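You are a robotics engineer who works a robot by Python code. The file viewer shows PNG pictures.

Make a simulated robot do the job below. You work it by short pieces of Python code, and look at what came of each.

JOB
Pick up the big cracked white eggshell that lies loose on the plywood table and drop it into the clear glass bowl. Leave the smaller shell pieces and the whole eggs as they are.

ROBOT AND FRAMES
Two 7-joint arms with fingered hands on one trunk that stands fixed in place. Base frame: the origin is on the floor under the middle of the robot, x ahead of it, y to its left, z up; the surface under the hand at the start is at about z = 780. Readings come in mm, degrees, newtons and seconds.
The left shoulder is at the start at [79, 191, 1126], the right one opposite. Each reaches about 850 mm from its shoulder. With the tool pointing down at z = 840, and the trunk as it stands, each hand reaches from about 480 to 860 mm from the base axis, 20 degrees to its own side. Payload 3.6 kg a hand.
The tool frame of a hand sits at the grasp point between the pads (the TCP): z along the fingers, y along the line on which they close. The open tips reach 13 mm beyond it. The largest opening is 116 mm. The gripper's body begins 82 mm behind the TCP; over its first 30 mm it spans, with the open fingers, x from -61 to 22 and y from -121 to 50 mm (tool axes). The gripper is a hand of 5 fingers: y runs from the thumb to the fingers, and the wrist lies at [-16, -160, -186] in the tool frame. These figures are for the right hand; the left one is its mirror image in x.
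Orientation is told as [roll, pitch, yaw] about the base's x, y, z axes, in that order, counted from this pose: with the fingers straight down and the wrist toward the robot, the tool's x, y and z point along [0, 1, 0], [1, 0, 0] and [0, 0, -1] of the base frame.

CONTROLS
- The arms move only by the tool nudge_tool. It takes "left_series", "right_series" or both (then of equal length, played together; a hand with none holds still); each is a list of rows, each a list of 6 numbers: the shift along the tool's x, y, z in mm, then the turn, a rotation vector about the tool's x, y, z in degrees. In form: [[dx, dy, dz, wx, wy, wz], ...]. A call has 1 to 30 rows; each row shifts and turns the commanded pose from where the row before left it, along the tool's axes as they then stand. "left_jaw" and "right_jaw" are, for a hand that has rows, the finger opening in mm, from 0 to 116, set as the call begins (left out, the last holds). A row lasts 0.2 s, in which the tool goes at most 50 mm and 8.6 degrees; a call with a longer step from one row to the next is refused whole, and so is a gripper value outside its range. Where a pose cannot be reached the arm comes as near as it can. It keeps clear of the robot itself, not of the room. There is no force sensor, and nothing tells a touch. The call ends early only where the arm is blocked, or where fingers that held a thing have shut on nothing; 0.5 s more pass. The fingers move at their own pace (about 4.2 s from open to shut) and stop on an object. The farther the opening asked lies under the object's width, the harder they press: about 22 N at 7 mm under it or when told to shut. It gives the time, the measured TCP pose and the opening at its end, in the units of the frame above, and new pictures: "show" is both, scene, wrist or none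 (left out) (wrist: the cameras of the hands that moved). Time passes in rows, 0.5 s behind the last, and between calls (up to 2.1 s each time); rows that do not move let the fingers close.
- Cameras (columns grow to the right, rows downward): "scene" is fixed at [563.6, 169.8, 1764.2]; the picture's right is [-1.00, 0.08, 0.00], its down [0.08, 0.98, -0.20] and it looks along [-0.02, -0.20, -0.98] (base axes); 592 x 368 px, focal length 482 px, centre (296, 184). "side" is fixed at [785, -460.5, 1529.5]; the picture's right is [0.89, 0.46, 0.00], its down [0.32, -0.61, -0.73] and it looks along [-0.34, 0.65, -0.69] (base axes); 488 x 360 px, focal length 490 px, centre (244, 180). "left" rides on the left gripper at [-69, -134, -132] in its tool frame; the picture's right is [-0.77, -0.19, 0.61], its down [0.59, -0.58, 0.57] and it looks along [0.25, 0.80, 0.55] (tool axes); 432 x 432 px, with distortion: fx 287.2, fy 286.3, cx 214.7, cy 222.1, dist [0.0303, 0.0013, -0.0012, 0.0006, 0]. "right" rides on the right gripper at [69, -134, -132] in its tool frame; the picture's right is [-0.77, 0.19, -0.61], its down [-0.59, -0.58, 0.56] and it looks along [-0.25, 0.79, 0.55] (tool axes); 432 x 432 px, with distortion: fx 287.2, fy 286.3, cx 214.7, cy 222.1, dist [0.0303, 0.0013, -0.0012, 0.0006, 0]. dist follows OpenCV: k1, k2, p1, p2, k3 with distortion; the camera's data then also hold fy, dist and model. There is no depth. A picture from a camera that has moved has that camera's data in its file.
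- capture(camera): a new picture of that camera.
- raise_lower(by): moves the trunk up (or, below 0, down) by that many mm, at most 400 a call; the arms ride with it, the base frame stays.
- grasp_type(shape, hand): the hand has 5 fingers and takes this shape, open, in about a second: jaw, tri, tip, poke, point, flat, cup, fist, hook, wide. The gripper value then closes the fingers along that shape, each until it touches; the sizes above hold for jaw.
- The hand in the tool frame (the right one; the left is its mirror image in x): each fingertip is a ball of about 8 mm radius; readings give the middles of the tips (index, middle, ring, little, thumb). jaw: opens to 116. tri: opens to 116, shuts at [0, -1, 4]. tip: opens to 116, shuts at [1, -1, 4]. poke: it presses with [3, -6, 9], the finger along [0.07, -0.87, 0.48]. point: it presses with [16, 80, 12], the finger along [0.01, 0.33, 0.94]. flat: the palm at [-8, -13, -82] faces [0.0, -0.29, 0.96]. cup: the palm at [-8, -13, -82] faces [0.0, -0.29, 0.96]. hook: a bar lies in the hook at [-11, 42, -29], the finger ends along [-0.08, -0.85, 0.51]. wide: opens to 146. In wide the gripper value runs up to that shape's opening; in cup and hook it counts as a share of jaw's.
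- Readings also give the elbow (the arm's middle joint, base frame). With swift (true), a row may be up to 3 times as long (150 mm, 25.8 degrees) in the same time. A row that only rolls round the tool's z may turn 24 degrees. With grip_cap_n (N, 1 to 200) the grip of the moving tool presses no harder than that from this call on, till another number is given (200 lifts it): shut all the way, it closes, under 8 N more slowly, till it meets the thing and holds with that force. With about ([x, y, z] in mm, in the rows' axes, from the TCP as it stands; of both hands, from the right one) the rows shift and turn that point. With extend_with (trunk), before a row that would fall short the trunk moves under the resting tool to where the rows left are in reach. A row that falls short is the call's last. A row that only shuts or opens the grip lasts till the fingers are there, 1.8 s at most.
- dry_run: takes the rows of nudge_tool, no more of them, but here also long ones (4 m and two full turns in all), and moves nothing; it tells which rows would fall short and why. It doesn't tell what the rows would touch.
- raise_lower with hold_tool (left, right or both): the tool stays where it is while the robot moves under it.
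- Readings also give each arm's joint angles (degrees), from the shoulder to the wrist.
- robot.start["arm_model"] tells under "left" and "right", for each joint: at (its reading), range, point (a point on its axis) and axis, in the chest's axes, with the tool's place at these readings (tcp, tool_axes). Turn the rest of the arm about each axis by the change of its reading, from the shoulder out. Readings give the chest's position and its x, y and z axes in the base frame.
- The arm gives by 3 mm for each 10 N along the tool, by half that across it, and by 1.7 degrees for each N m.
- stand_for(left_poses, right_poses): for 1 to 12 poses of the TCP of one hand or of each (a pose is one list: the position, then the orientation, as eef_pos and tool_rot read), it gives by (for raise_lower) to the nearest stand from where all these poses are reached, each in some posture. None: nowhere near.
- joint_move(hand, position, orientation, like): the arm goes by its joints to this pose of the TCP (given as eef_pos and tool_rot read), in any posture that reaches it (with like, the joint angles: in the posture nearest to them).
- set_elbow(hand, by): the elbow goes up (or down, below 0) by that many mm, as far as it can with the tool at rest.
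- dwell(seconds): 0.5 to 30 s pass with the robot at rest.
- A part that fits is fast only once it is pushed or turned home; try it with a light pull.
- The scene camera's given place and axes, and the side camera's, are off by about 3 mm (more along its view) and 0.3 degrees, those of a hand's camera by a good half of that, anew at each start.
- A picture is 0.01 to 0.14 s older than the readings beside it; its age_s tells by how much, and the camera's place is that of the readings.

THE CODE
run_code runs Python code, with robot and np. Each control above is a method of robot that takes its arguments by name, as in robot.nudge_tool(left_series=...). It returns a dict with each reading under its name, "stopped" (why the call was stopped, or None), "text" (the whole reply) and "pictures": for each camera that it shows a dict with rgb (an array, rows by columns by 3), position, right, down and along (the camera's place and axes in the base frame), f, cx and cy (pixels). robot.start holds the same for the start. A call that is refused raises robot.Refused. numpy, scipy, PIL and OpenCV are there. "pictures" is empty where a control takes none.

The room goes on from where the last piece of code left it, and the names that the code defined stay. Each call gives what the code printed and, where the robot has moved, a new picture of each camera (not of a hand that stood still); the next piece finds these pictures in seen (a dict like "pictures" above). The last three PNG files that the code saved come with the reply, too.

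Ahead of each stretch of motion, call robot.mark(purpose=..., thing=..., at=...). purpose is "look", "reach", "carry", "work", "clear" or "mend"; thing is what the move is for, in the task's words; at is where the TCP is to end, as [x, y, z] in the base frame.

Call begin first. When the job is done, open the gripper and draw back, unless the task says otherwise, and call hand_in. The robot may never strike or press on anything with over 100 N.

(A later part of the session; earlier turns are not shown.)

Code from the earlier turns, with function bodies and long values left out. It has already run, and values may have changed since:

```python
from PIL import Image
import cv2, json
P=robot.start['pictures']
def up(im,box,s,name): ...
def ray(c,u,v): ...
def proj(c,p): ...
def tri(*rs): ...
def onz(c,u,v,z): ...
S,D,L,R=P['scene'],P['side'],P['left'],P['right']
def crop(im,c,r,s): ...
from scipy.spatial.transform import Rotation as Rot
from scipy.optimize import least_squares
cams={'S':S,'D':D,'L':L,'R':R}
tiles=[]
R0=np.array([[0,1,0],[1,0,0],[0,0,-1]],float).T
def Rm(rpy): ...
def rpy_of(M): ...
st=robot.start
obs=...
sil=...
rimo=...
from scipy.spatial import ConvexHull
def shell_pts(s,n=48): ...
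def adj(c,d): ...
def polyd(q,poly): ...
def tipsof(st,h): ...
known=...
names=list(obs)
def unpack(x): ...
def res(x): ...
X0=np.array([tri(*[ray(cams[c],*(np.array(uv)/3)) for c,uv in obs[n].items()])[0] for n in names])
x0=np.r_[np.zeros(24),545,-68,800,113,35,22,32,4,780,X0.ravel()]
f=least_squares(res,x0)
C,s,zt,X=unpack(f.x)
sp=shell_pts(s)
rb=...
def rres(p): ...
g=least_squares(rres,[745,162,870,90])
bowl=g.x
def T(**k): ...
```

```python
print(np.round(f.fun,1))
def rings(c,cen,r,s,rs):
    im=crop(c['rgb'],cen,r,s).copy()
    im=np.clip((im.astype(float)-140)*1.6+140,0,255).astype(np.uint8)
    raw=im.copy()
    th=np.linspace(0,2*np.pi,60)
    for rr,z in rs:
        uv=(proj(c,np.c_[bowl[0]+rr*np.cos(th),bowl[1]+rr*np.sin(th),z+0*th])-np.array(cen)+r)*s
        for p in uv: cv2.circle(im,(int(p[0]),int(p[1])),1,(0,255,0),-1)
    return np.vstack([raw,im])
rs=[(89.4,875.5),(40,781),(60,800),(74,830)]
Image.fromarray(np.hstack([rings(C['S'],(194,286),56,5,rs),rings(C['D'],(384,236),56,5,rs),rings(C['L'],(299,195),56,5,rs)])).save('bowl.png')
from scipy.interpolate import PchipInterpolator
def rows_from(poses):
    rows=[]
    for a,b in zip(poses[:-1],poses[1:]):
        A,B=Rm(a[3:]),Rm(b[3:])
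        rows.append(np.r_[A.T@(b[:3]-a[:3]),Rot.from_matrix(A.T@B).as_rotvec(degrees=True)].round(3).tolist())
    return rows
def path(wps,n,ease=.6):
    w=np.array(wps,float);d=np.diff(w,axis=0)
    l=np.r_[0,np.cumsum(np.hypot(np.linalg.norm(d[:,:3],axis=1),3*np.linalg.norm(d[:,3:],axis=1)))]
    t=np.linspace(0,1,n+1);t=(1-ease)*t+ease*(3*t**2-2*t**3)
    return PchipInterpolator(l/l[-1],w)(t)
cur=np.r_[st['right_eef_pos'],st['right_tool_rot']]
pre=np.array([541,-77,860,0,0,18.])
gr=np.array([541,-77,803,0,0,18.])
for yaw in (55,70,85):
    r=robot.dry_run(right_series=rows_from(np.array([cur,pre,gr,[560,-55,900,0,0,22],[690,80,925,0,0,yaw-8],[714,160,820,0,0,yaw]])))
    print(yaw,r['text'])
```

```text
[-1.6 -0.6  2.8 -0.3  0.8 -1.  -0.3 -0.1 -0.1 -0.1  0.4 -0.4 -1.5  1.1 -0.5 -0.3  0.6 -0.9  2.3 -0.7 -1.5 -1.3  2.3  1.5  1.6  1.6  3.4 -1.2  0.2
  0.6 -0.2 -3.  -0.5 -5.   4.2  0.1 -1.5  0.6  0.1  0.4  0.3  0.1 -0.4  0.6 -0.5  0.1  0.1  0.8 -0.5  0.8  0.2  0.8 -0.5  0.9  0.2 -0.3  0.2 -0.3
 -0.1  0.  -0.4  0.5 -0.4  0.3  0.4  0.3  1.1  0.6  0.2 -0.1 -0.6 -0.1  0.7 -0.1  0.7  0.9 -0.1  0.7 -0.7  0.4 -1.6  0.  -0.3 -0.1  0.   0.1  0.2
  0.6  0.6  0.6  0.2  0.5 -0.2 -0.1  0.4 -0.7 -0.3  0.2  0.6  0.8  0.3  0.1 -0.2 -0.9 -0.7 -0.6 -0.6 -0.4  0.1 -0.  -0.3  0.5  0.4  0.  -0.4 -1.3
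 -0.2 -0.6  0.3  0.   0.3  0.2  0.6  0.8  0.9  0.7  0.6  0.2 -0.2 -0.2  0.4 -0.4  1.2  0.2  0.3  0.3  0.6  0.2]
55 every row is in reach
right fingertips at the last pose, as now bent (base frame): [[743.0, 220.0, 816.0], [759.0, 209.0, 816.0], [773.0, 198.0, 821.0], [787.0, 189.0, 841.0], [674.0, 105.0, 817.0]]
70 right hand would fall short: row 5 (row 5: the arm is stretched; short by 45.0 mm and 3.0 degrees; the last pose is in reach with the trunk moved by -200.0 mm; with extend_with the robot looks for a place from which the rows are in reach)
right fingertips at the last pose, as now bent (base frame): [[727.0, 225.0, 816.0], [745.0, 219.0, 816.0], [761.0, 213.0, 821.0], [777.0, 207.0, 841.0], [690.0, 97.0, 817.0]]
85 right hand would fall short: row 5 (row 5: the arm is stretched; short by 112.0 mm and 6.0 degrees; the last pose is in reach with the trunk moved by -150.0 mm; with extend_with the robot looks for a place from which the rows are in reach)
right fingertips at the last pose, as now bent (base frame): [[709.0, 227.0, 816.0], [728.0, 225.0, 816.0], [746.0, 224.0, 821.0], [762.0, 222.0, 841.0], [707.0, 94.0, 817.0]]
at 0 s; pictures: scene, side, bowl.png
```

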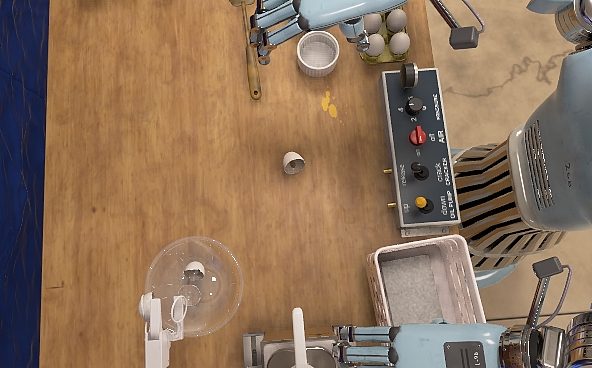

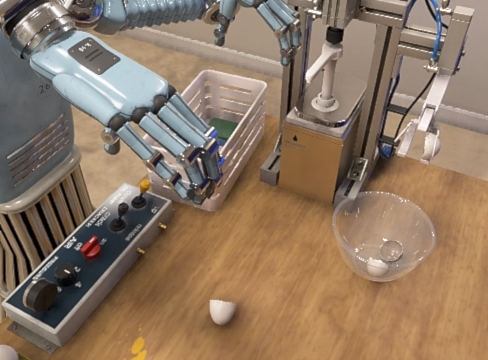

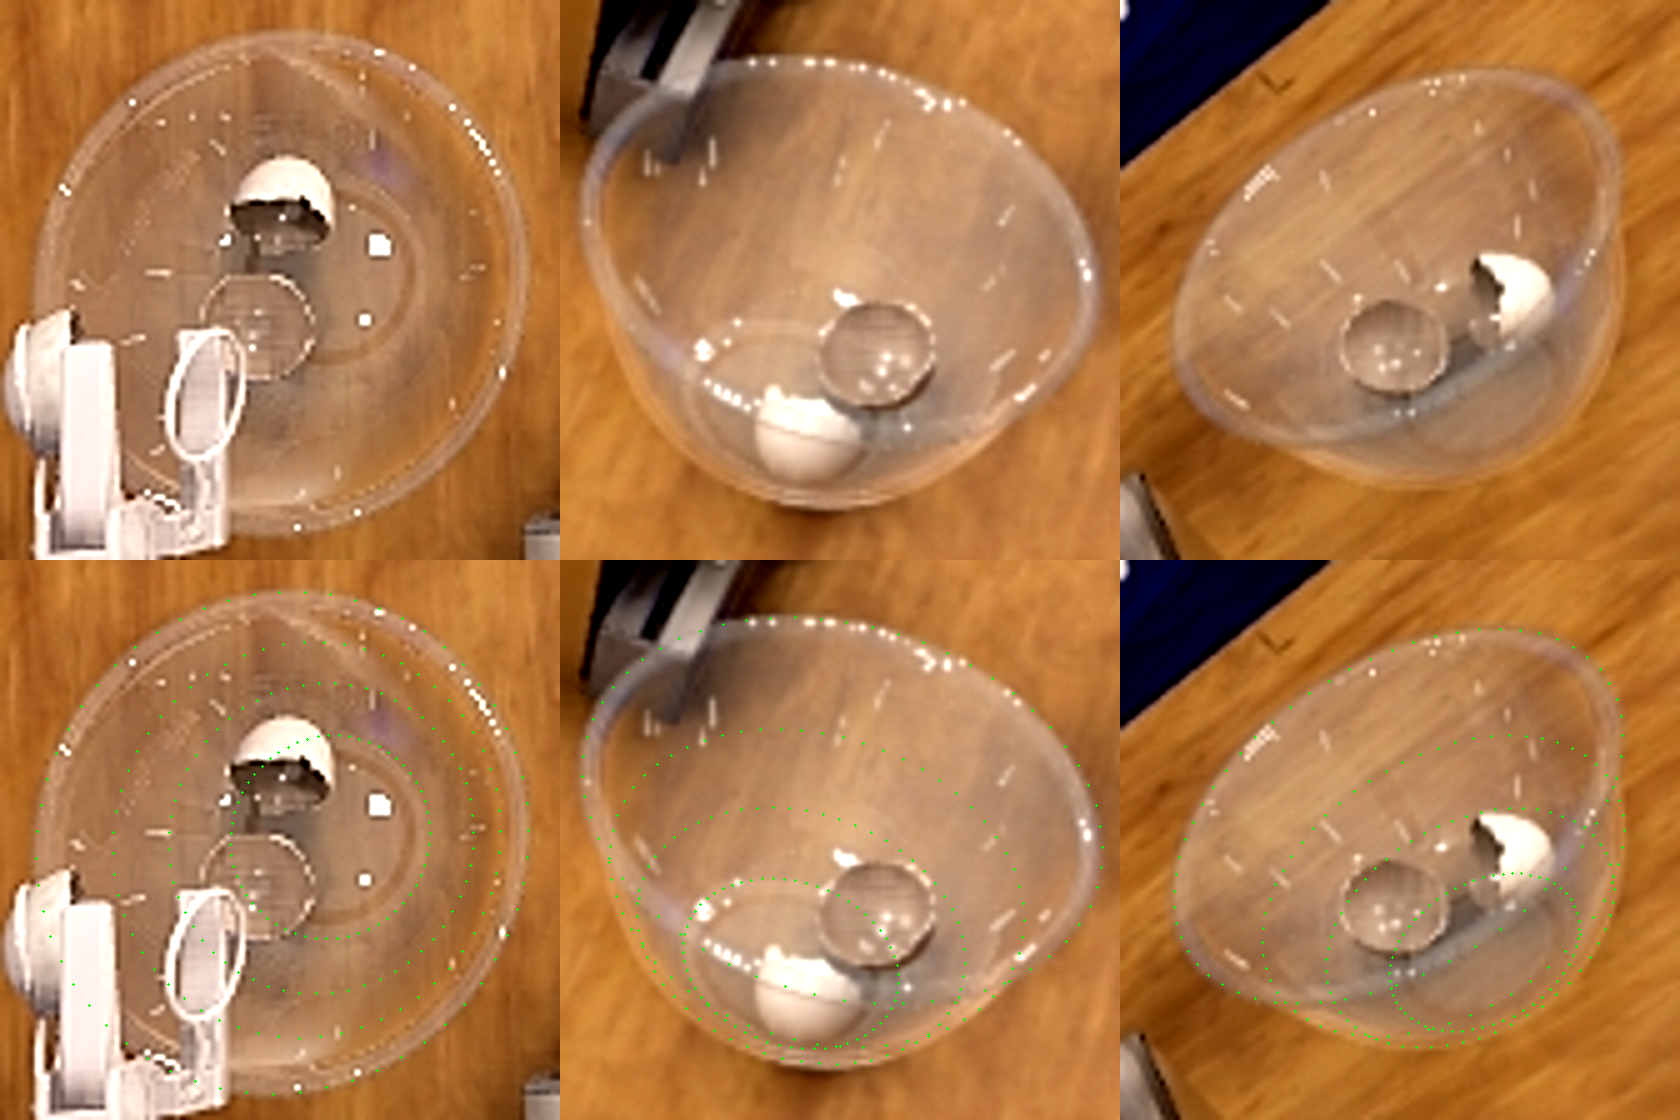

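```python
obs['knot2']['R']=(228,423)
f=least_squares(res,f.x)
C,s,zt,X=unpack(f.x)
print(f.cost,len(f.fun));print(f.x[:24].reshape(4,6));print('shell',s,'table',zt);print(dict(zip(names,X.round(1).tolist())))
g=least_squares(rres,[745,162,870,90]);bowl=g.x;print('bowl',bowl)
def axis(s):
    az,el=np.radians(s[3:5]);return np.array([np.cos(az)*np.cos(el),np.sin(az)*np.cos(el),np.sin(el)])
print('rim centre',s[:3]+axis(s)*s[7],'grasp',s[:3]+axis(s)*(s[7]-13),'tip',s[:3]-axis(s)*s[6])
print('piece',T(S=(583,812),D=(1133,801),L=(961,598)))
print('cr shell',T(S=(438,918),D=(1297,432),L=(675,368)))
print('cr tip a',T(D=(1205,465),L=(727,412)))
```

```text
20.6635182139457 138
[[-3.44 -0.71  6.08 -0.14  0.33 -0.04]
 [-0.85  0.72 -0.97  0.02  0.    0.03]
 [-2.31  1.63 -1.01 -0.03  0.15 -0.  ]
 [ 3.05 -0.61 -2.76 -0.07  0.14 -0.04]]
shell [537.52 -62.38 806.32 107.92  23.79  22.98  40.94  -3.71] table 781.2455052590083
{'knot': [960.0, -10.9, 781.2], 'knot2': [1020.7, 140.9, 781.3], 'hole': [609.3, -236.0, 797.3], 'yolk': [446.9, -187.6, 781.3], 'b1': [356.5, -40.8, 807.5], 'b2': [356.3, 29.2, 806.4], 'yk': [314.5, 41.3, 893.1], 'blob': [763.2, 176.2, 806.8]}
bowl [739.08 159.41 875.76  89.25]
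rim centre [538.57 -65.61 804.83] grasp [542.23 -76.93 799.59] tip [549.05 -98.02 789.81]
piece (array([751.7, 130. , 802.6]), [1.3, 0.9, 0.6])
cr shell (array([ 771.8,  185.8, 1054.1]), [2.4, 2.7, 2.8])
cr tip a (array([ 733.2,  177.2, 1027.9]), [0.9, 0.9])
at 0 s; pictures: none, as the robot has not moved
```

```python
robot.mark(purpose="reach",thing="the big cracked white eggshell",at=[542,-76,803])
r=robot.grasp_type(shape='tri',hand='right');print(r['text'])
cmd=np.r_[st['right_eef_pos'],st['right_tool_rot']]
pre=np.array([542,-76,850,0,0,18.])
rows=rows_from(path([cmd,pre],11))
print(np.abs(rows).max(0))
r=robot.nudge_tool(right_series=rows,right_jaw=72,show='both');cmd=pre.copy();print(r['text'])
```

```text
time_s: 0.9
left_eef_pos: [432.7, 248.4, 1104.2]
left_tool_rot: [0.0, 0.0, 0.0]
left_gripper_width: 116.0
left_shape: jaw
left_fingertips: [[-8.8, 66.2, 5.4], [9.7, 66.4, 5.1], [27.9, 65.6, 0.0], [44.0, 66.0, -20.2], [0.1, -66.8, 3.8]]
left_joint angles: [49.0, 69.0, 15.0, 139.2, 74.3, -114.5, 52.9]
left_elbow: [233.0, 457.0, 1078.2]
right_eef_pos: [510.2, -138.0, 1166.5]
right_tool_rot: [0.0, 0.0, 0.0]
right_gripper_width: 106.8
right_shape: tri
right_fingertips: [[10.4, 66.3, 4.6], [-10.2, 66.1, 6.0], [-26.0, -26.4, -48.7], [-36.7, -27.9, -52.0], [0.1, -66.6, 5.5]]
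right_joint angles: [85.6, 59.2, -22.0, 121.9, 66.1, -115.2, 62.1]
right_elbow: [333.3, -374.6, 1170.1]
trunk travel left (down, up): [-317.0, 445.0]
chest position: [43.3, -0.2, 1124.2]
chest axes: [[0.9895, 0.0, -0.1443], [-0.0001, 1.0, -0.0001], [0.1443, 0.0001, 0.9895]]
[ 6.75  4.86 37.33  0.    0.    2.12]
time_s: 3.8
left_eef_pos: [433.2, 248.4, 1104.0]
left_tool_rot: [0.0, 0.0, 0.0]
left_gripper_width: 116.0
left_shape: jaw
left_fingertips: [[-8.8, 66.2, 5.4], [9.7, 66.4, 5.1], [27.9, 65.6, 0.0], [44.0, 66.0, -20.2], [0.1, -66.8, 3.8]]
left_joint angles: [48.9, 68.9, 14.9, 139.2, 74.2, -114.4, 52.8]
left_elbow: [233.0, 457.0, 1078.2]
right_eef_pos: [540.0, -75.4, 849.2]
right_tool_rot: [0.2, 0.1, 18.3]
right_gripper_width: 71.9
right_shape: tri
right_fingertips: [[10.5, 45.0, 4.5], [-9.3, 44.4, 3.6], [-25.3, -26.5, -50.9], [-37.4, -30.3, -59.9], [-0.3, -45.2, 5.7]]
right_joint angles: [50.9, 56.1, -49.7, 124.8, 29.6, -69.2, 58.1]
right_elbow: [277.3, -402.8, 1008.4]
right joints allow a turn about the tool's z of: [40.0, -30.0]
trunk travel left (down, up): [-317.0, 445.0]
chest position: [43.2, -0.2, 1124.3]
chest axes: [[0.9896, 0.0, -0.1441], [0.0, 1.0, -0.0001], [0.1441, 0.0001, 0.9896]]
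at 4 s; pictures: scene, right, side
```

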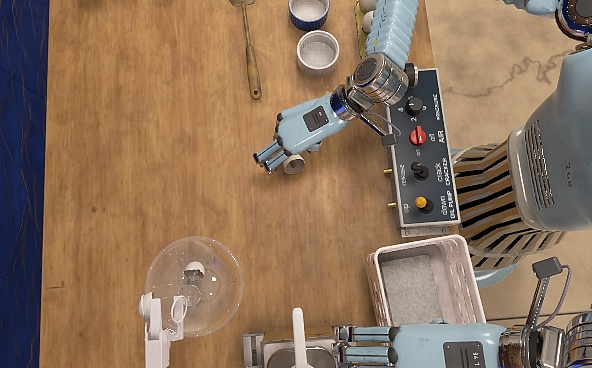

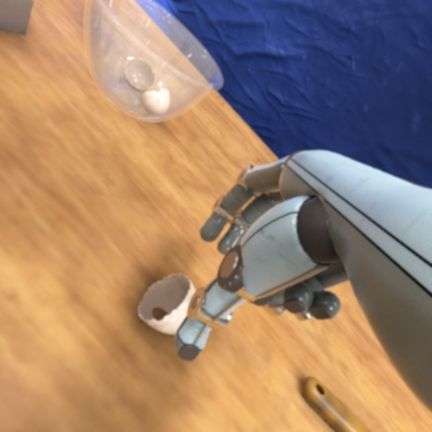

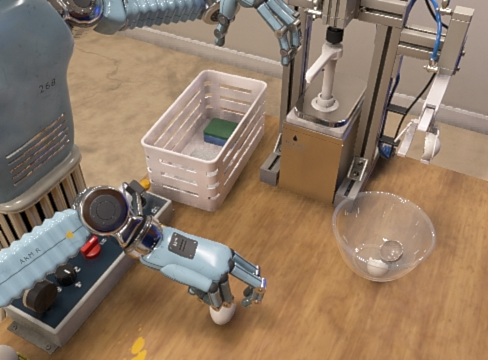

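```python
dR=f.x[18:24];Rs=Rm(st['right_tool_rot'])
def adjR(c,rpy):
    M=Rm(rpy)@Rs.T
    return adj(c,np.r_[M@dR[:3],M@dR[3:]])
cap=robot.capture(camera='right');print(cap.keys(),cap['text'][:600])
R2=cap['pictures']['right'];R2a=adjR(R2,r['right_tool_rot'])
def overlay(c,cen,rad,sc,s=None,tips=None):
    im=crop(c['rgb'],cen,rad,sc).copy()
    tf=lambda p:((proj(c,p)-np.array(cen)+rad)*sc)
    if s is not None:
        uv=tf(shell_pts(s) if len(s)==8 else s);h=ConvexHull(uv).vertices
        cv2.polylines(im,[uv[h].round().astype(np.int32),uv[-48:].round().astype(np.int32)],True,(0,255,0),1)
    if tips is not None:
        for t,p in zip(tips,tf(tips)):
            cv2.circle(im,(int(p[0]),int(p[1])),int(sc*8*c['f']/((t-c['position'])@c['along'])),(255,0,0),1)
    return im
tp=tipsof(r,'right')
Image.fromarray(np.hstack([overlay(R2,(195,290),80,5,s,tp),overlay(R2a,(195,290),80,5,s,tp)])).save('ov.png')
Image.fromarray(crop(R2['rgb'],(168,303),40,12)).save('sh2.png')
Image.fromarray(crop(R2['rgb'],(152,70),76,7)).save('bw2.png')
```

```text
dict_keys(['stopped', 'text', 'taken', 'pictures']) taken
at 4 s; pictures: ov.png, sh2.png, bw2.png
```

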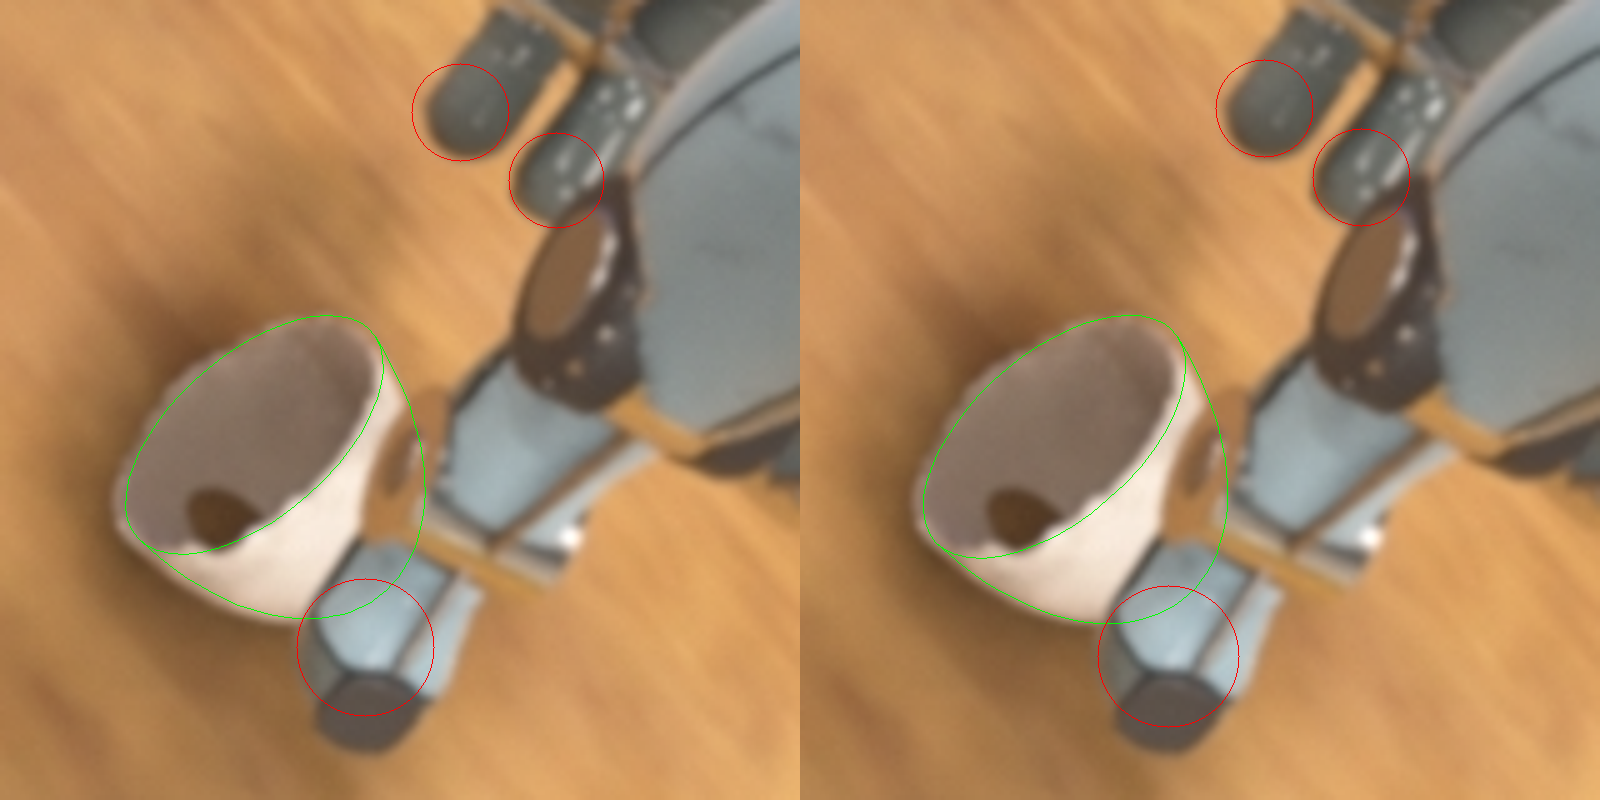

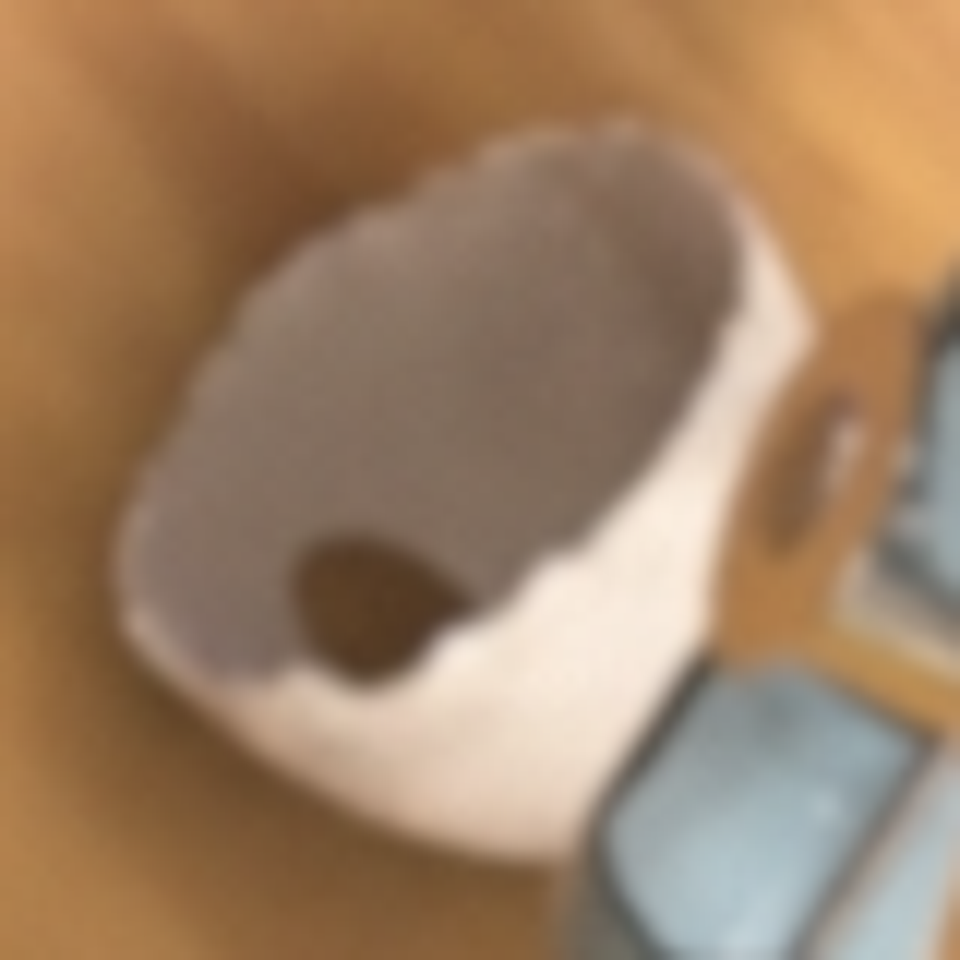

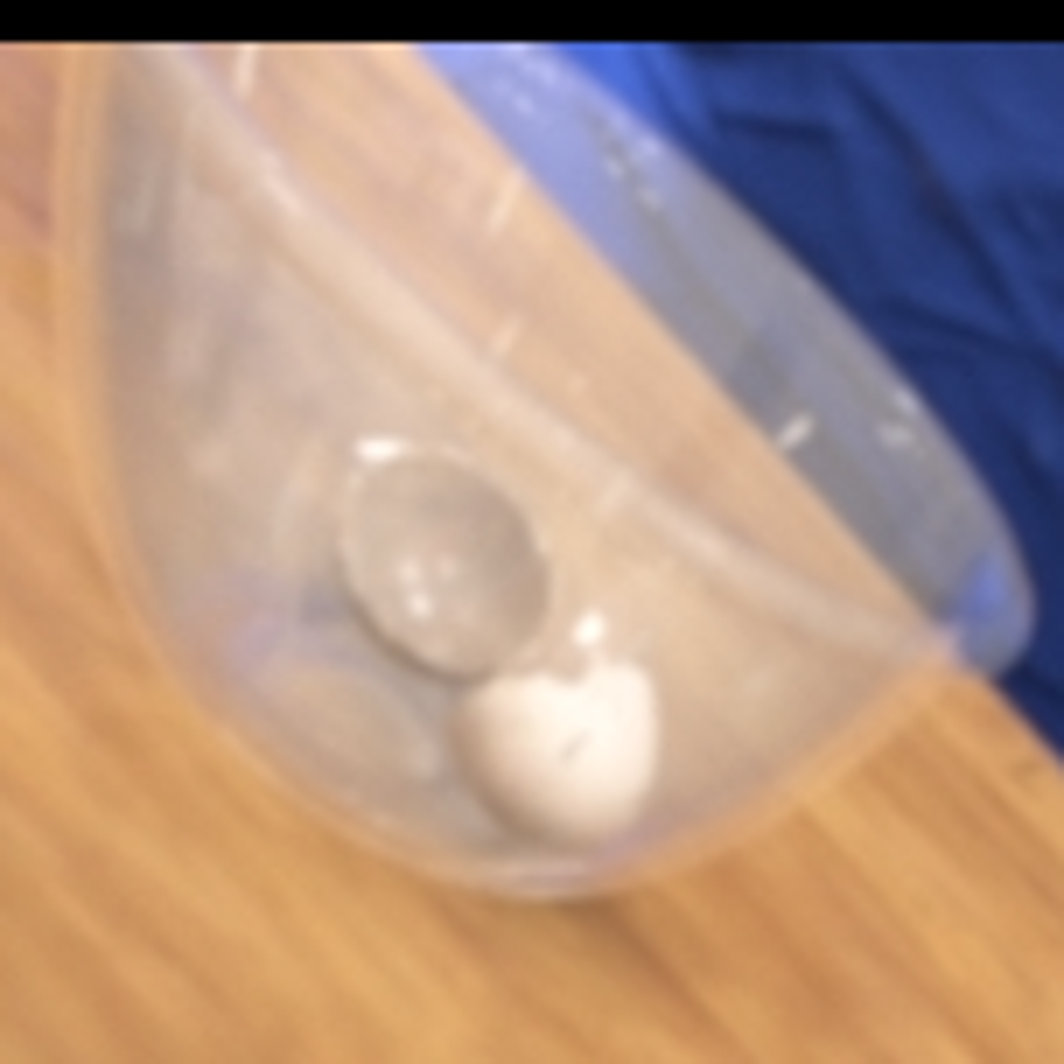

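```python
def brief(r): print({k:r[k] for k in ('stopped','time_s','right_eef_pos','right_tool_rot','right_gripper_width','right_fingertips','right_joint angles','right_elbow','left_eef_pos')})
gr=np.array([542.5,-76,803,0,0,18.])
robot.mark(purpose="reach",thing="the big cracked white eggshell",at=gr[:3].tolist())
r=robot.nudge_tool(right_series=rows_from(path([cmd,gr],4)),right_jaw=60,show='wrist');cmd=gr.copy();brief(r)
r_open=r
if r['stopped'] is None and np.linalg.norm(np.array(r['right_eef_pos'])-[541.5,-76,803])<3:
    r=robot.nudge_tool(right_series=[[0]*6]*2,right_jaw=0,grip_cap_n=2.5,show='both');brief(r)
Image.fromarray(np.hstack([overlay(adjR(q['pictures']['right'],q['right_tool_rot']),(205,280),80,5,s,tipsof(q,'right')) for q in (r_open,r)])).save('ov.png')
```

```text
{'stopped': None, 'time_s': 4.9, 'right_eef_pos': [542.3, -75.0, 802.7], 'right_tool_rot': [0.2, 0.1, 18.3], 'right_gripper_width': 59.5, 'right_fingertips': [[8.7, 38.3, 5.5], [-9.4, 37.5, 3.9], [-25.9, -26.8, -52.1], [-37.4, -30.3, -59.9], [0.6, -37.3, 4.9]], 'right_joint angles': [47.0, 53.8, -53.0, 120.6, 23.0, -64.0, 58.8], 'right_elbow': [263.2, -399.7, 989.1], 'left_eef_pos': [433.2, 248.4, 1103.9]}
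{'stopped': None, 'time_s': 6.6, 'right_eef_pos': [542.3, -75.1, 802.9], 'right_tool_rot': [0.2, 0.1, 18.2], 'right_gripper_width': 41.9, 'right_fingertips': [[9.4, 31.2, 4.8], [-8.8, 26.9, 3.7], [-24.8, -27.2, -55.5], [-36.8, -28.9, -64.4], [0.0, -27.8, 5.3]], 'right_joint angles': [47.0, 53.8, -53.0, 120.7, 23.0, -64.1, 58.8], 'right_elbow': [263.2, -399.7, 989.1], 'left_eef_pos': [433.2, 248.4, 1103.9]}
at 7 s; pictures: scene, right, side, ov.png
```

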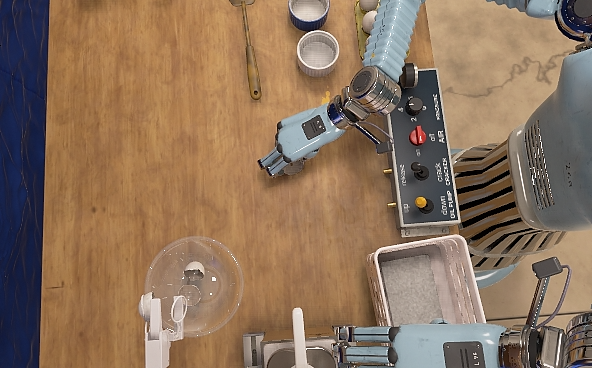

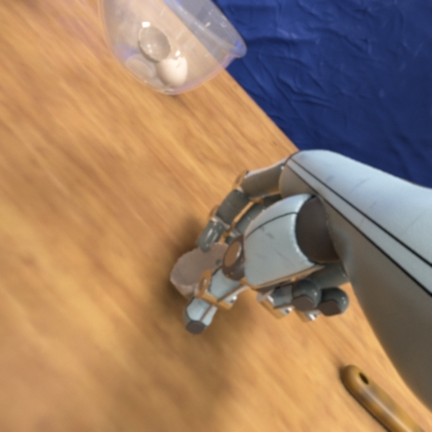

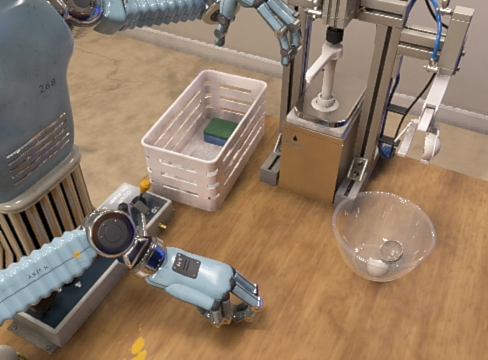

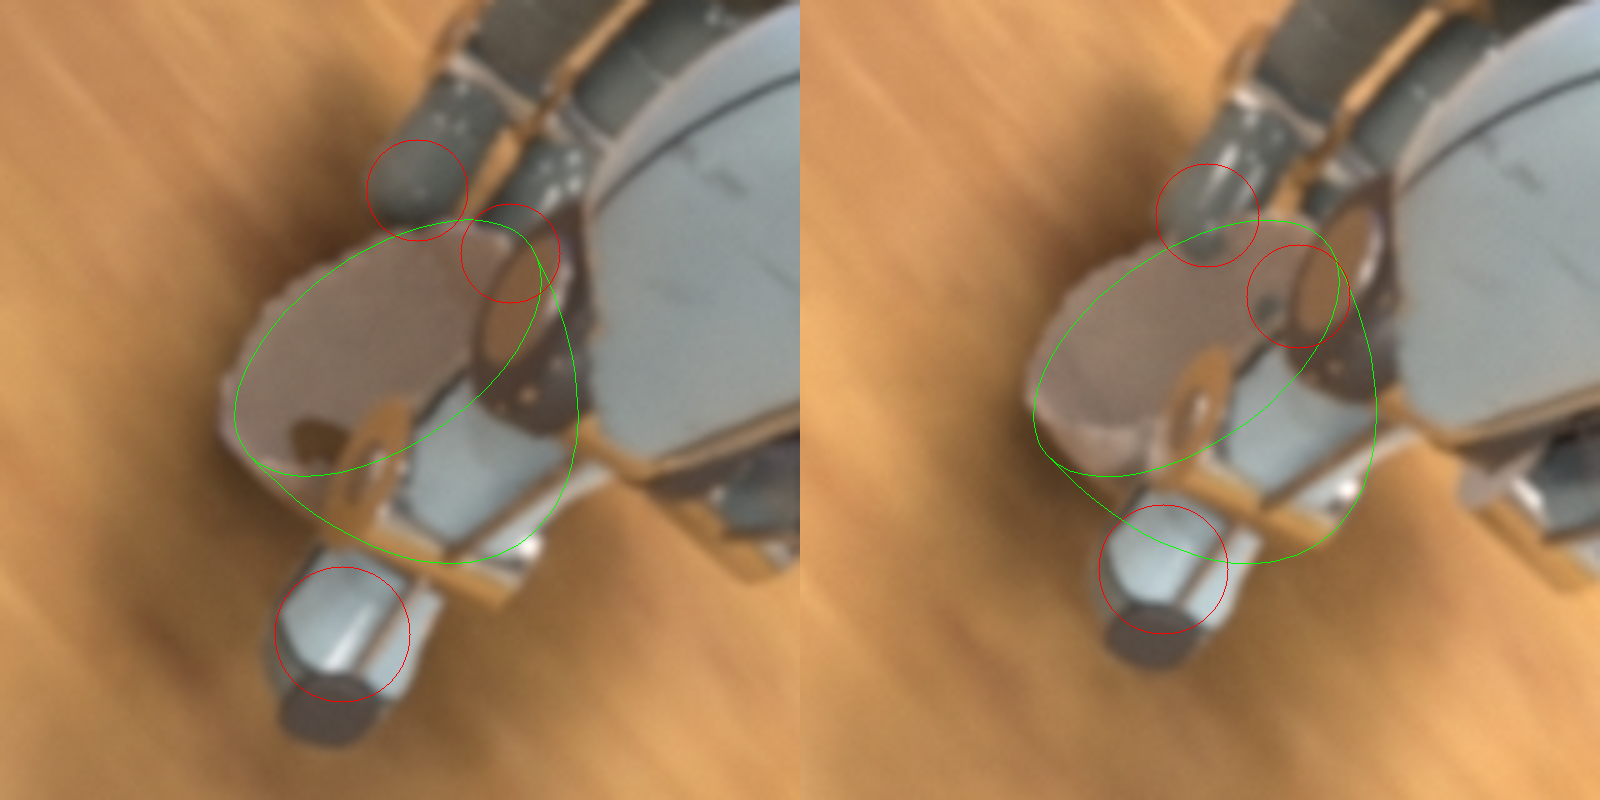

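```python
r_g=r
def totool(p,q,h): return (np.array(p)-q[h+'_eef_pos'])@Rm(q[h+'_tool_rot'])
for n,d,l in (('IP',(657,98),(670,1075)),('MCP',(668,55),(540,915))):
    p,e=T(D=d,L=l);print(n,totool(p,st,'left'),e)
Rg=adjR(r['pictures']['right'],r['right_tool_rot'])
def onx(uv,x):
    o,d=ray(Rg,*uv);o=totool(o,r,'right');d=d@Rm(r['right_tool_rot']);return o+d*(x-o[0])/d[0]
for x in (6,9,12,15): print(x,'IP cap',onx((125+398/5,200+405/5),x),'MCP cap',onx((125+535/5,200+270/5),x))
dS,dD=f.x[:6],f.x[6:12]
Sg,Dg=adj(r['pictures']['scene'],dS),adj(r['pictures']['side'],dD) if 'side' in r['pictures'] else adj(seen['side'],dD)
# bowl profile against the hand camera's side view
out=np.array([(58,100),(56,300),(85,490),(150,660),(260,790),(400,870),(540,902),(680,870),(830,770),(945,668)])/7+[76,-6]
th=np.linspace(0,2*np.pi,90)
prof=[]
for z in (782,786,792,800,810,820,835,850,865):
    best=1e9
    for uv in out:
        o,d=ray(R2a,*uv);p=o+d*(z-o[2])/d[2];best=min(best,np.linalg.norm(p[:2]-bowl[:2]))
    prof.append((z,round(best,1)))
print(prof)
im=crop(R2['rgb'],(152,70),76,7).copy()
for z,rr in prof+[(bowl[2],bowl[3])]:
    for p in (proj(R2a,np.c_[bowl[0]+rr*np.cos(th),bowl[1]+rr*np.sin(th),z+0*th])-[76,-6])*7: cv2.circle(im,(int(p[0]),int(p[1])),1,(0,160,0),-1)
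Image.fromarray(im).save('bw2.png')
print('piece1',tri(ray(C['S'],583/3,812/3),ray(C['D'],1133/3,801/3),ray(R2a,76+560/7,-6+745/7)))
print('piece2',tri(ray(C['S'],569/3,886/3),ray(C['D'],1175/3,751/3),ray(R2a,76+445/7,-6+560/7)))
Image.fromarray(np.hstack([overlay(Sg,(300,145),55,7,None,tipsof(r,'right')),overlay(Dg,(215,290),55,7,None,tipsof(r,'right'))])).save('ov.png')
```

```text
IP [ -1.8 -65.3 -15.1] [1.4, 1.4]
MCP [ -6.6 -53.7 -47.6] [2.4, 2.4]
6 IP cap [  6.   -10.36  -3.3 ] MCP cap [  6.    -3.9  -28.91]
9 IP cap [  9.   -16.2   -9.36] MCP cap [  9.   -10.05 -33.75]
12 IP cap [ 12.   -22.04 -15.43] MCP cap [ 12.   -16.2  -38.58]
15 IP cap [ 15.   -27.89 -21.49] MCP cap [ 15.   -22.35 -43.41]
[(782, np.float64(44.2)), (786, np.float64(49.6)), (792, np.float64(56.2)), (800, np.float64(60.4)), (810, np.float64(66.5)), (820, np.float64(72.3)), (835, np.float64(74.7)), (850, np.float64(81.1)), (865, np.float64(80.8))]
piece1 (array([751.6, 130.1, 804. ]), [1.1, 1.1, 1.0])
piece2 (array([763. , 176.7, 806.9]), [0.2, 0.5, 0.7])
at 7 s; pictures: bw2.png, ov.png
```

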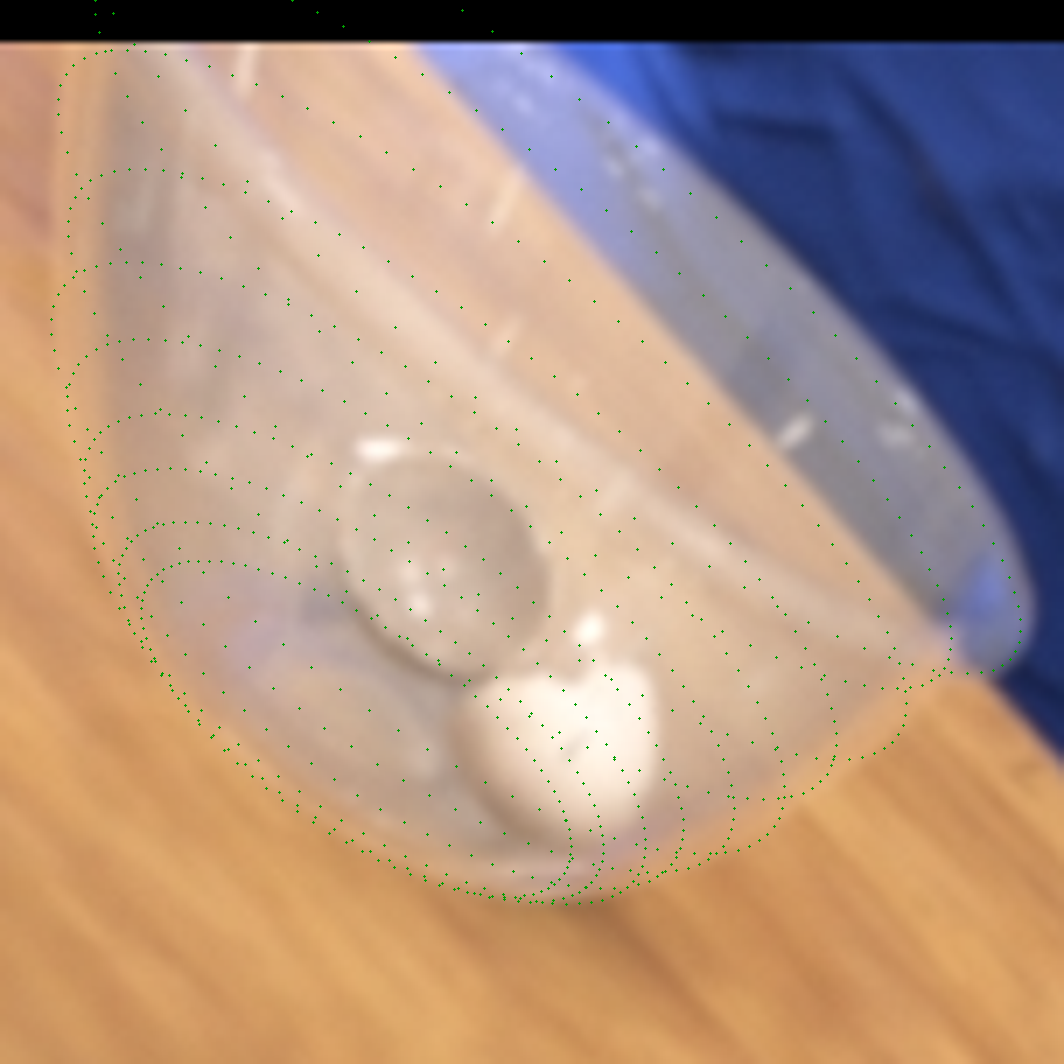

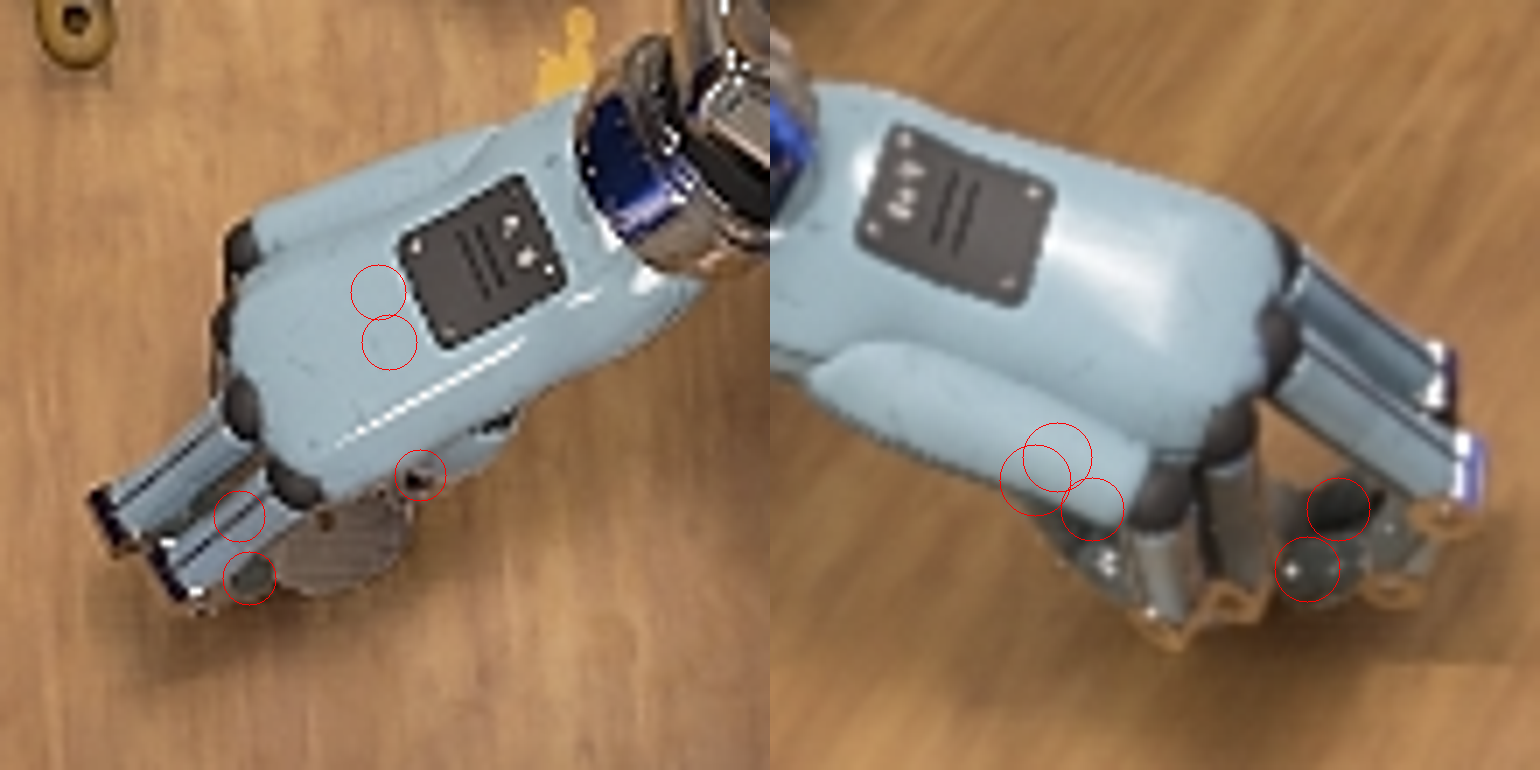

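```python
def onxc(c,uv,x):
    o,d=ray(c,*uv);o=totool(o,r_g,'right');d=d@Rm(r_g['right_tool_rot']);return o+d*(x-o[0])/d[0]
sd=lambda X,Y:(160+(X-770)/7,235+Y/7)
J={n:onxc(Dg,sd(*uv),x) for n,uv,x in (('ringPIP',(1225,600),-35),('litPIP',(1165,632),-49),('midPIP',(1447,517),-18),('midDIP',(1390,590),-17),('litMCP',(1165,495),-46),('midMCP',(1268,345),-10))}
print(J)
def chain(*pts):
    o=[]
    for a,b in zip(pts[:-1],pts[1:]): o+=list(np.linspace(a,b,6))
    return o
hand=np.array(chain((0,-36,5,9),(2,-36,-17,13),(5,-33,-49,17),(4,-64,-88,24),(-5,-115,-150,30))
 +chain((9,36,5,8),(9,50,-9,10),(9,56,-41,11),(10,14,-68,13))
 +chain((-9,35,4,8),(-10,J['midDIP'][1]+7,J['midDIP'][2],10),(-10,J['midPIP'][1]+3,J['midPIP'][2],11),(-10,17,-70,13))
 +chain((-25,-27,-54,8),(-26,-22,-35,10),(-28,*J['ringPIP'][1:],11),(-28,13,-70,13))
 +chain((-37,-29,-62,8),(-39,-26,-43,10),(-42,*J['litPIP'][1:],11),(-46,*J['litMCP'][1:],15),(-40,-90,-130,22)))
sh_t=totool(shell_pts(s),r_g,'right')+[1,1,0]
pr=np.array([(0,786.5),(33,786.5),(44,792),(53,800),(59,810),(64,820),(70,835),(75,850),(79,865),(83,877),(90,877)])
prd=np.vstack([np.linspace(a,b,20) for a,b in zip(pr[:-1],pr[1:])])
pcs=np.array([[751.6,130.1,804],[763,176.7,806.9]])
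def dbowl(p):
    q=np.c_[np.linalg.norm(p[:,:2]-bowl[:2],axis=1),p[:,2]]
    d=np.linalg.norm(q[:,None]-prd[None],axis=2).min(1)
    return np.where((q[:,0]<90)&(q[:,1]<np.interp(q[:,0],pr[:,0],pr[:,1])),-d,d)
def dbox(p,lo,hi): return np.linalg.norm(np.maximum(0,np.maximum(np.array(lo)-p,p-np.array(hi))),axis=1)
extra=np.array([(-16,-160,-186,50),(69,-134,-132,25),(-16,-60,-120,35),(-16,-110,-152,40)])
def clear(pose):
    M=Rm(pose[3:]);h=hand[:,:3]@M.T+pose[:3];sp=sh_t@M.T+pose[:3]
    al=np.vstack([hand,extra]);a=al[:,:3]@M.T+pose[:3]
    return np.array([(dbowl(h)-hand[:,3]).min(),min((np.linalg.norm(h-c,axis=1)-21-hand[:,3]).min() for c in pcs),dbowl(sp).min(),*[(np.linalg.norm(sp-c,axis=1)-21).min() for c in pcs],
      (dbox(a,[712,160,1015],[790,400,1300])-al[:,3]).min(),(dbox(a,[350,195,1080],[575,400,1300])-al[:,3]).min()])
print('shell in tool',sh_t.min(0),sh_t.max(0))
for yaw in (45,55):
  for xy in ((716,165),(719,168),(721,171),(716,171),(722,165)):
    for z in (813,818):
        p=np.array([*xy,z,0,0,yaw],float);print(p,clear(p).round(1))
```

```text
{'ringPIP': array([-35.  ,  12.45, -22.82]), 'litPIP': array([-49.  ,   1.58, -29.69]), 'midPIP': array([-18.  ,  60.91, -43.34]), 'midDIP': array([-17.  ,  47.97,  -6.83]), 'litMCP': array([-46.  ,   2.95, -81.56]), 'midMCP': array([-10.  ,  19.01, -89.34])}
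shell in tool [-24.04 -22.47 -22.87] [20.35 23.3  23.3 ]
[716. 165. 813.   0.   0.  45.] [ -4.5 -12.9   1.9   4.8   6.8  64.2 128.7]
[716. 165. 818.   0.   0.  45.] [ -1.8 -10.9   5.6   5.3   7.3  60.1 125.6]
[719. 168. 813.   0.   0.  45.] [ -2.  -13.    2.8   5.1   3.1  61.9 126.9]
[719. 168. 818.   0.   0.  45.] [  1.5 -11.4   6.7   5.5   3.6  57.8 124.1]
[721. 171. 813.   0.   0.  45.] [ -0.5 -12.2   2.8   6.3   0.5  60.1 124.8]
[721. 171. 818.   0.   0.  45.] [  1.5 -10.8   6.7   6.8   0.9  55.8 122.5]
[716. 171. 813.   0.   0.  45.] [ -3.   -8.9   0.3   9.3   5.4  61.4 123.6]
[716. 171. 818.   0.   0.  45.] [ -0.2  -7.5   3.9   9.7   5.7  57.1 121.3]
[722. 165. 813.   0.   0.  45.] [ -1.2 -17.    3.2   0.8   1.   62.7 129.9]
[722. 165. 818.   0.   0.  45.] [  2.8 -15.1   8.2   1.4   1.6  58.5 125.6]
[716. 165. 813.   0.   0.  55.] [ -2.7  -6.3   1.7   5.1   6.2  64.3 143.3]
[716. 165. 818.   0.   0.  55.] [  0.4  -5.1   5.4   5.6   6.6  60.2 139.3]
[719. 168. 813.   0.   0.  55.] [ -0.8  -6.7   2.7   5.5   2.5  62.3 141.7]
[719. 168. 818.   0.   0.  55.] [  1.2  -5.7   6.5   6.    2.8  58.1 137.7]
[721. 171. 813.   0.   0.  55.] [ -3.6  -5.9   2.7   6.8  -0.2  60.5 140.1]
[721. 171. 818.   0.   0.  55.] [ -1.6  -4.9   6.6   7.4   0.2  56.2 136. ]
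[716. 171. 813.   0.   0.  55.] [ -3.5  -2.5   0.1   9.7   4.6  61.2 139.8]
[716. 171. 818.   0.   0.  55.] [ -1.6  -1.6   3.8  10.1   5.   57.  135.7]
[722. 165. 813.   0.   0.  55.] [  0.5 -10.9   3.2   1.3   0.6  63.5 143.7]
[722. 165. 818.   0.   0.  55.] [  3.9  -9.7   8.2   1.9   1.   59.3 139.7]
at 7 s; pictures: none, as the robot has not moved
```

```python
from scipy.optimize import minimize
sho=np.array([79,-191,1126.])
wr=lambda p:np.linalg.norm(p[:3]+Rm(p[3:])@[-16,-160,-186]-sho)
sols=[]
for wmax in (585,600,612):
  for y0 in (50,70):
    cons=[{'type':'ineq','fun':lambda p:np.r_[clear(p)-[5,5,3,4,4,25,25],wmax-wr(p)]}]
    o=minimize(lambda p:p[2]+.15*((p[0]-717)**2+(p[1]-166)**2)+.006*(p[3]**2+p[4]**2),[717,166,835,0,0,y0],method='SLSQP',constraints=cons,bounds=[(700,740),(150,185),(805,860),(-25,25),(-25,25),(10,100)],options={'maxiter':80,'eps':.05})
    print(wmax,o.x.round(1),clear(o.x).round(1),wr(o.x).round(),Rm(o.x[3:])[:,2]);sols.append(o.x)
for p in sols[::2]:
    print(robot.dry_run(right_series=rows_from(np.array([cmd,[560,-55,890,0,0,22],[*p[:2],915,*p[3:]],p])))['text'])
```

```text
585 [716.5 166.8 834.8  -7.3  -3.   51.5] [  5.    5.   16.4  12.1  10.7  50.3 122.4] 585.0 [ 0.13 -0.04 -0.99]
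585 [716.5 166.8 834.8  -7.3  -3.   51.5] [  5.    5.   16.4  12.1  10.7  50.3 122.4] 585.0 [ 0.13 -0.04 -0.99]
600 [716.7 166.9 830.5  -7.3  -2.   59.8] [  5.    5.   14.5  10.5   8.   51.2 138.6] 600.0 [ 0.13 -0.03 -0.99]
600 [716.9 166.8 830.6  -7.6  -2.   60. ] [  5.    5.   14.7  10.4   7.9  51.2 138.7] 600.0 [ 0.13 -0.04 -0.99]
612 [715.8 166.7 828.5  -1.9  -2.9  61.4] [  5.    5.   12.2  10.2   7.9  56.3 148.8] 612.0 [ 0.05  0.03 -1.  ]
612 [716.1 166.1 828.5  -3.   -2.7  62.3] [  4.9   5.   12.6   9.7   7.7  55.7 150.2] 612.0 [ 0.07  0.02 -1.  ]
every row is in reach
right fingertips at the last pose, as now bent (base frame): [[728.0, 197.0, 831.0], [739.0, 182.0, 833.0], [710.0, 133.0, 893.0], [717.0, 124.0, 902.0], [698.0, 145.0, 829.0]]
every row is in reach
right fingertips at the last pose, as now bent (base frame): [[723.0, 198.0, 826.0], [737.0, 186.0, 828.0], [716.0, 133.0, 889.0], [724.0, 126.0, 898.0], [702.0, 143.0, 825.0]]
every row is in reach
right fingertips at the last pose, as now bent (base frame): [[721.0, 199.0, 826.0], [735.0, 186.0, 826.0], [720.0, 130.0, 885.0], [729.0, 122.0, 893.0], [701.0, 143.0, 823.0]]
at 7 s; pictures: scene, side
```

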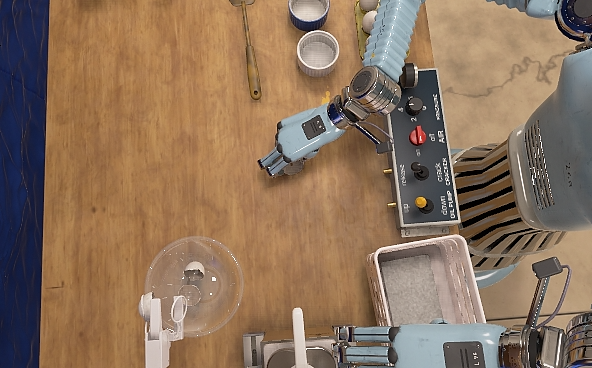

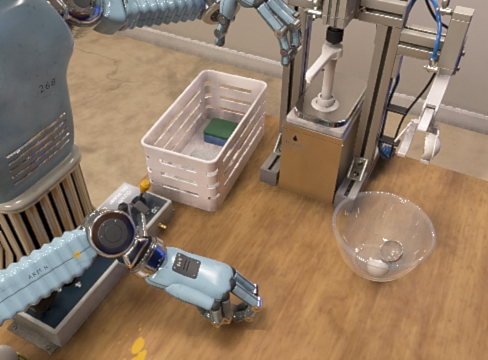

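```python
rel=np.array([716.7,166.9,830,-7,-2,60.])
above=np.array([714,161,868,-7,-2,60.])
wps=[cmd,[545,-71,845,0,0,19],[595,-5,908,-3,-1,36],[680,104,918,-7,-2,56],[706,147,900,-7,-2,60],above]
ps=path(wps,15)
for p in np.vstack([path(wps,45)[15::2],np.linspace(above,rel,5)]): print(p.round(0),clear(p).round(1),wr(p).round())
rows=rows_from(ps);print(np.linalg.norm(np.array(rows)[:,:3],axis=1).max(),np.linalg.norm(np.array(rows)[:,3:],axis=1).max())
print(robot.dry_run(right_series=rows_from(np.vstack([ps,rel])))['text'])
```

```text
[572. -34. 894.  -2.  -1.  29.] [108.8 185.7 140.6 213.5 250.6 190.9 212.7] 366.0
[584. -19. 903.  -2.  -1.  33.] [ 92.3 172.2 123.1 200.3 236.  168.5 205.2] 383.0
[596.  -4. 908.  -3.  -1.  36.] [ 76.9 158.5 106.3 186.4 220.9 147.9 196.8] 399.0
[607.  11. 911.  -4.  -1.  39.] [ 61.  144.8  89.3 171.6 205.2 127.8 183.7] 417.0
[620.  27. 913.  -5.  -1.  43.] [ 47.1 131.5  71.6 155.9 188.4 107.1 171.2] 436.0
[634.  43. 915.  -5.  -2.  46.] [ 37.  119.6  53.7 140.1 171.   86.9 160.3] 456.0
[647.  60. 916.  -6.  -2.  49.] [ 27.9 109.9  37.1 124.8 153.8  68.3 151.4] 476.0
[660.  77. 917.  -7.  -2.  52.] [ 27.7 102.3  24.  111.  137.4  53.  145. ] 496.0
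[672.  93. 918.  -7.  -2.  55.] [ 33.9  95.2  17.9  99.4 122.4  41.7 137.4] 515.0
[683. 108. 918.  -7.  -2.  57.] [ 31.3  90.5  18.   90.  109.   32.4 129.7] 533.0
[693. 125. 913.  -7.  -2.  58.] [ 21.2  85.1  19.5  79.2  93.6  26.4 124.2] 551.0
[701. 139. 906.  -7.  -2.  60.] [ 15.1  75.7  23.   68.9  78.6  25.7 118.9] 567.0
[707. 148. 899.  -7.  -2.  60.] [ 14.4  66.   27.   60.7  66.7  27.  114.4] 576.0
[710. 155. 888.  -7.  -2.  60.] [ 15.8  55.3  28.7  51.3  54.9  31.4 114.1] 582.0
[713. 159. 877.  -7.  -2.  60.] [ 16.5  44.4  28.7  41.8  43.7  32.7 116.9] 587.0
[714. 161. 868.  -7.  -2.  60.] [ 15.9  35.6  27.6  34.3  35.   33.4 120.8] 590.0
[714. 161. 868.  -7.  -2.  60.] [ 15.9  35.6  27.6  34.3  35.   33.4 120.8] 590.0
[715. 162. 858.  -7.  -2.  60.] [ 14.2  27.   25.3  26.9  27.2  36.5 126.1] 593.0
[715. 164. 849.  -7.  -2.  60.] [ 12.9  18.8  22.4  20.3  19.9  40.6 131.7] 596.0
[716. 165. 840.  -7.  -2.  60.] [  9.1  11.2  18.8  14.6  13.2  45.7 137.1] 598.0
[717. 167. 830.  -7.  -2.  60.] [  4.8   4.7  14.2  10.2   7.8  51.6 139.9] 601.0
32.34057702020791 5.872901838103545
every row is in reach
right fingertips at the last pose, as now bent (base frame): [[723.0, 198.0, 826.0], [737.0, 186.0, 828.0], [716.0, 133.0, 888.0], [724.0, 126.0, 898.0], [702.0, 143.0, 825.0]]
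at 7 s; pictures: scene, side
```

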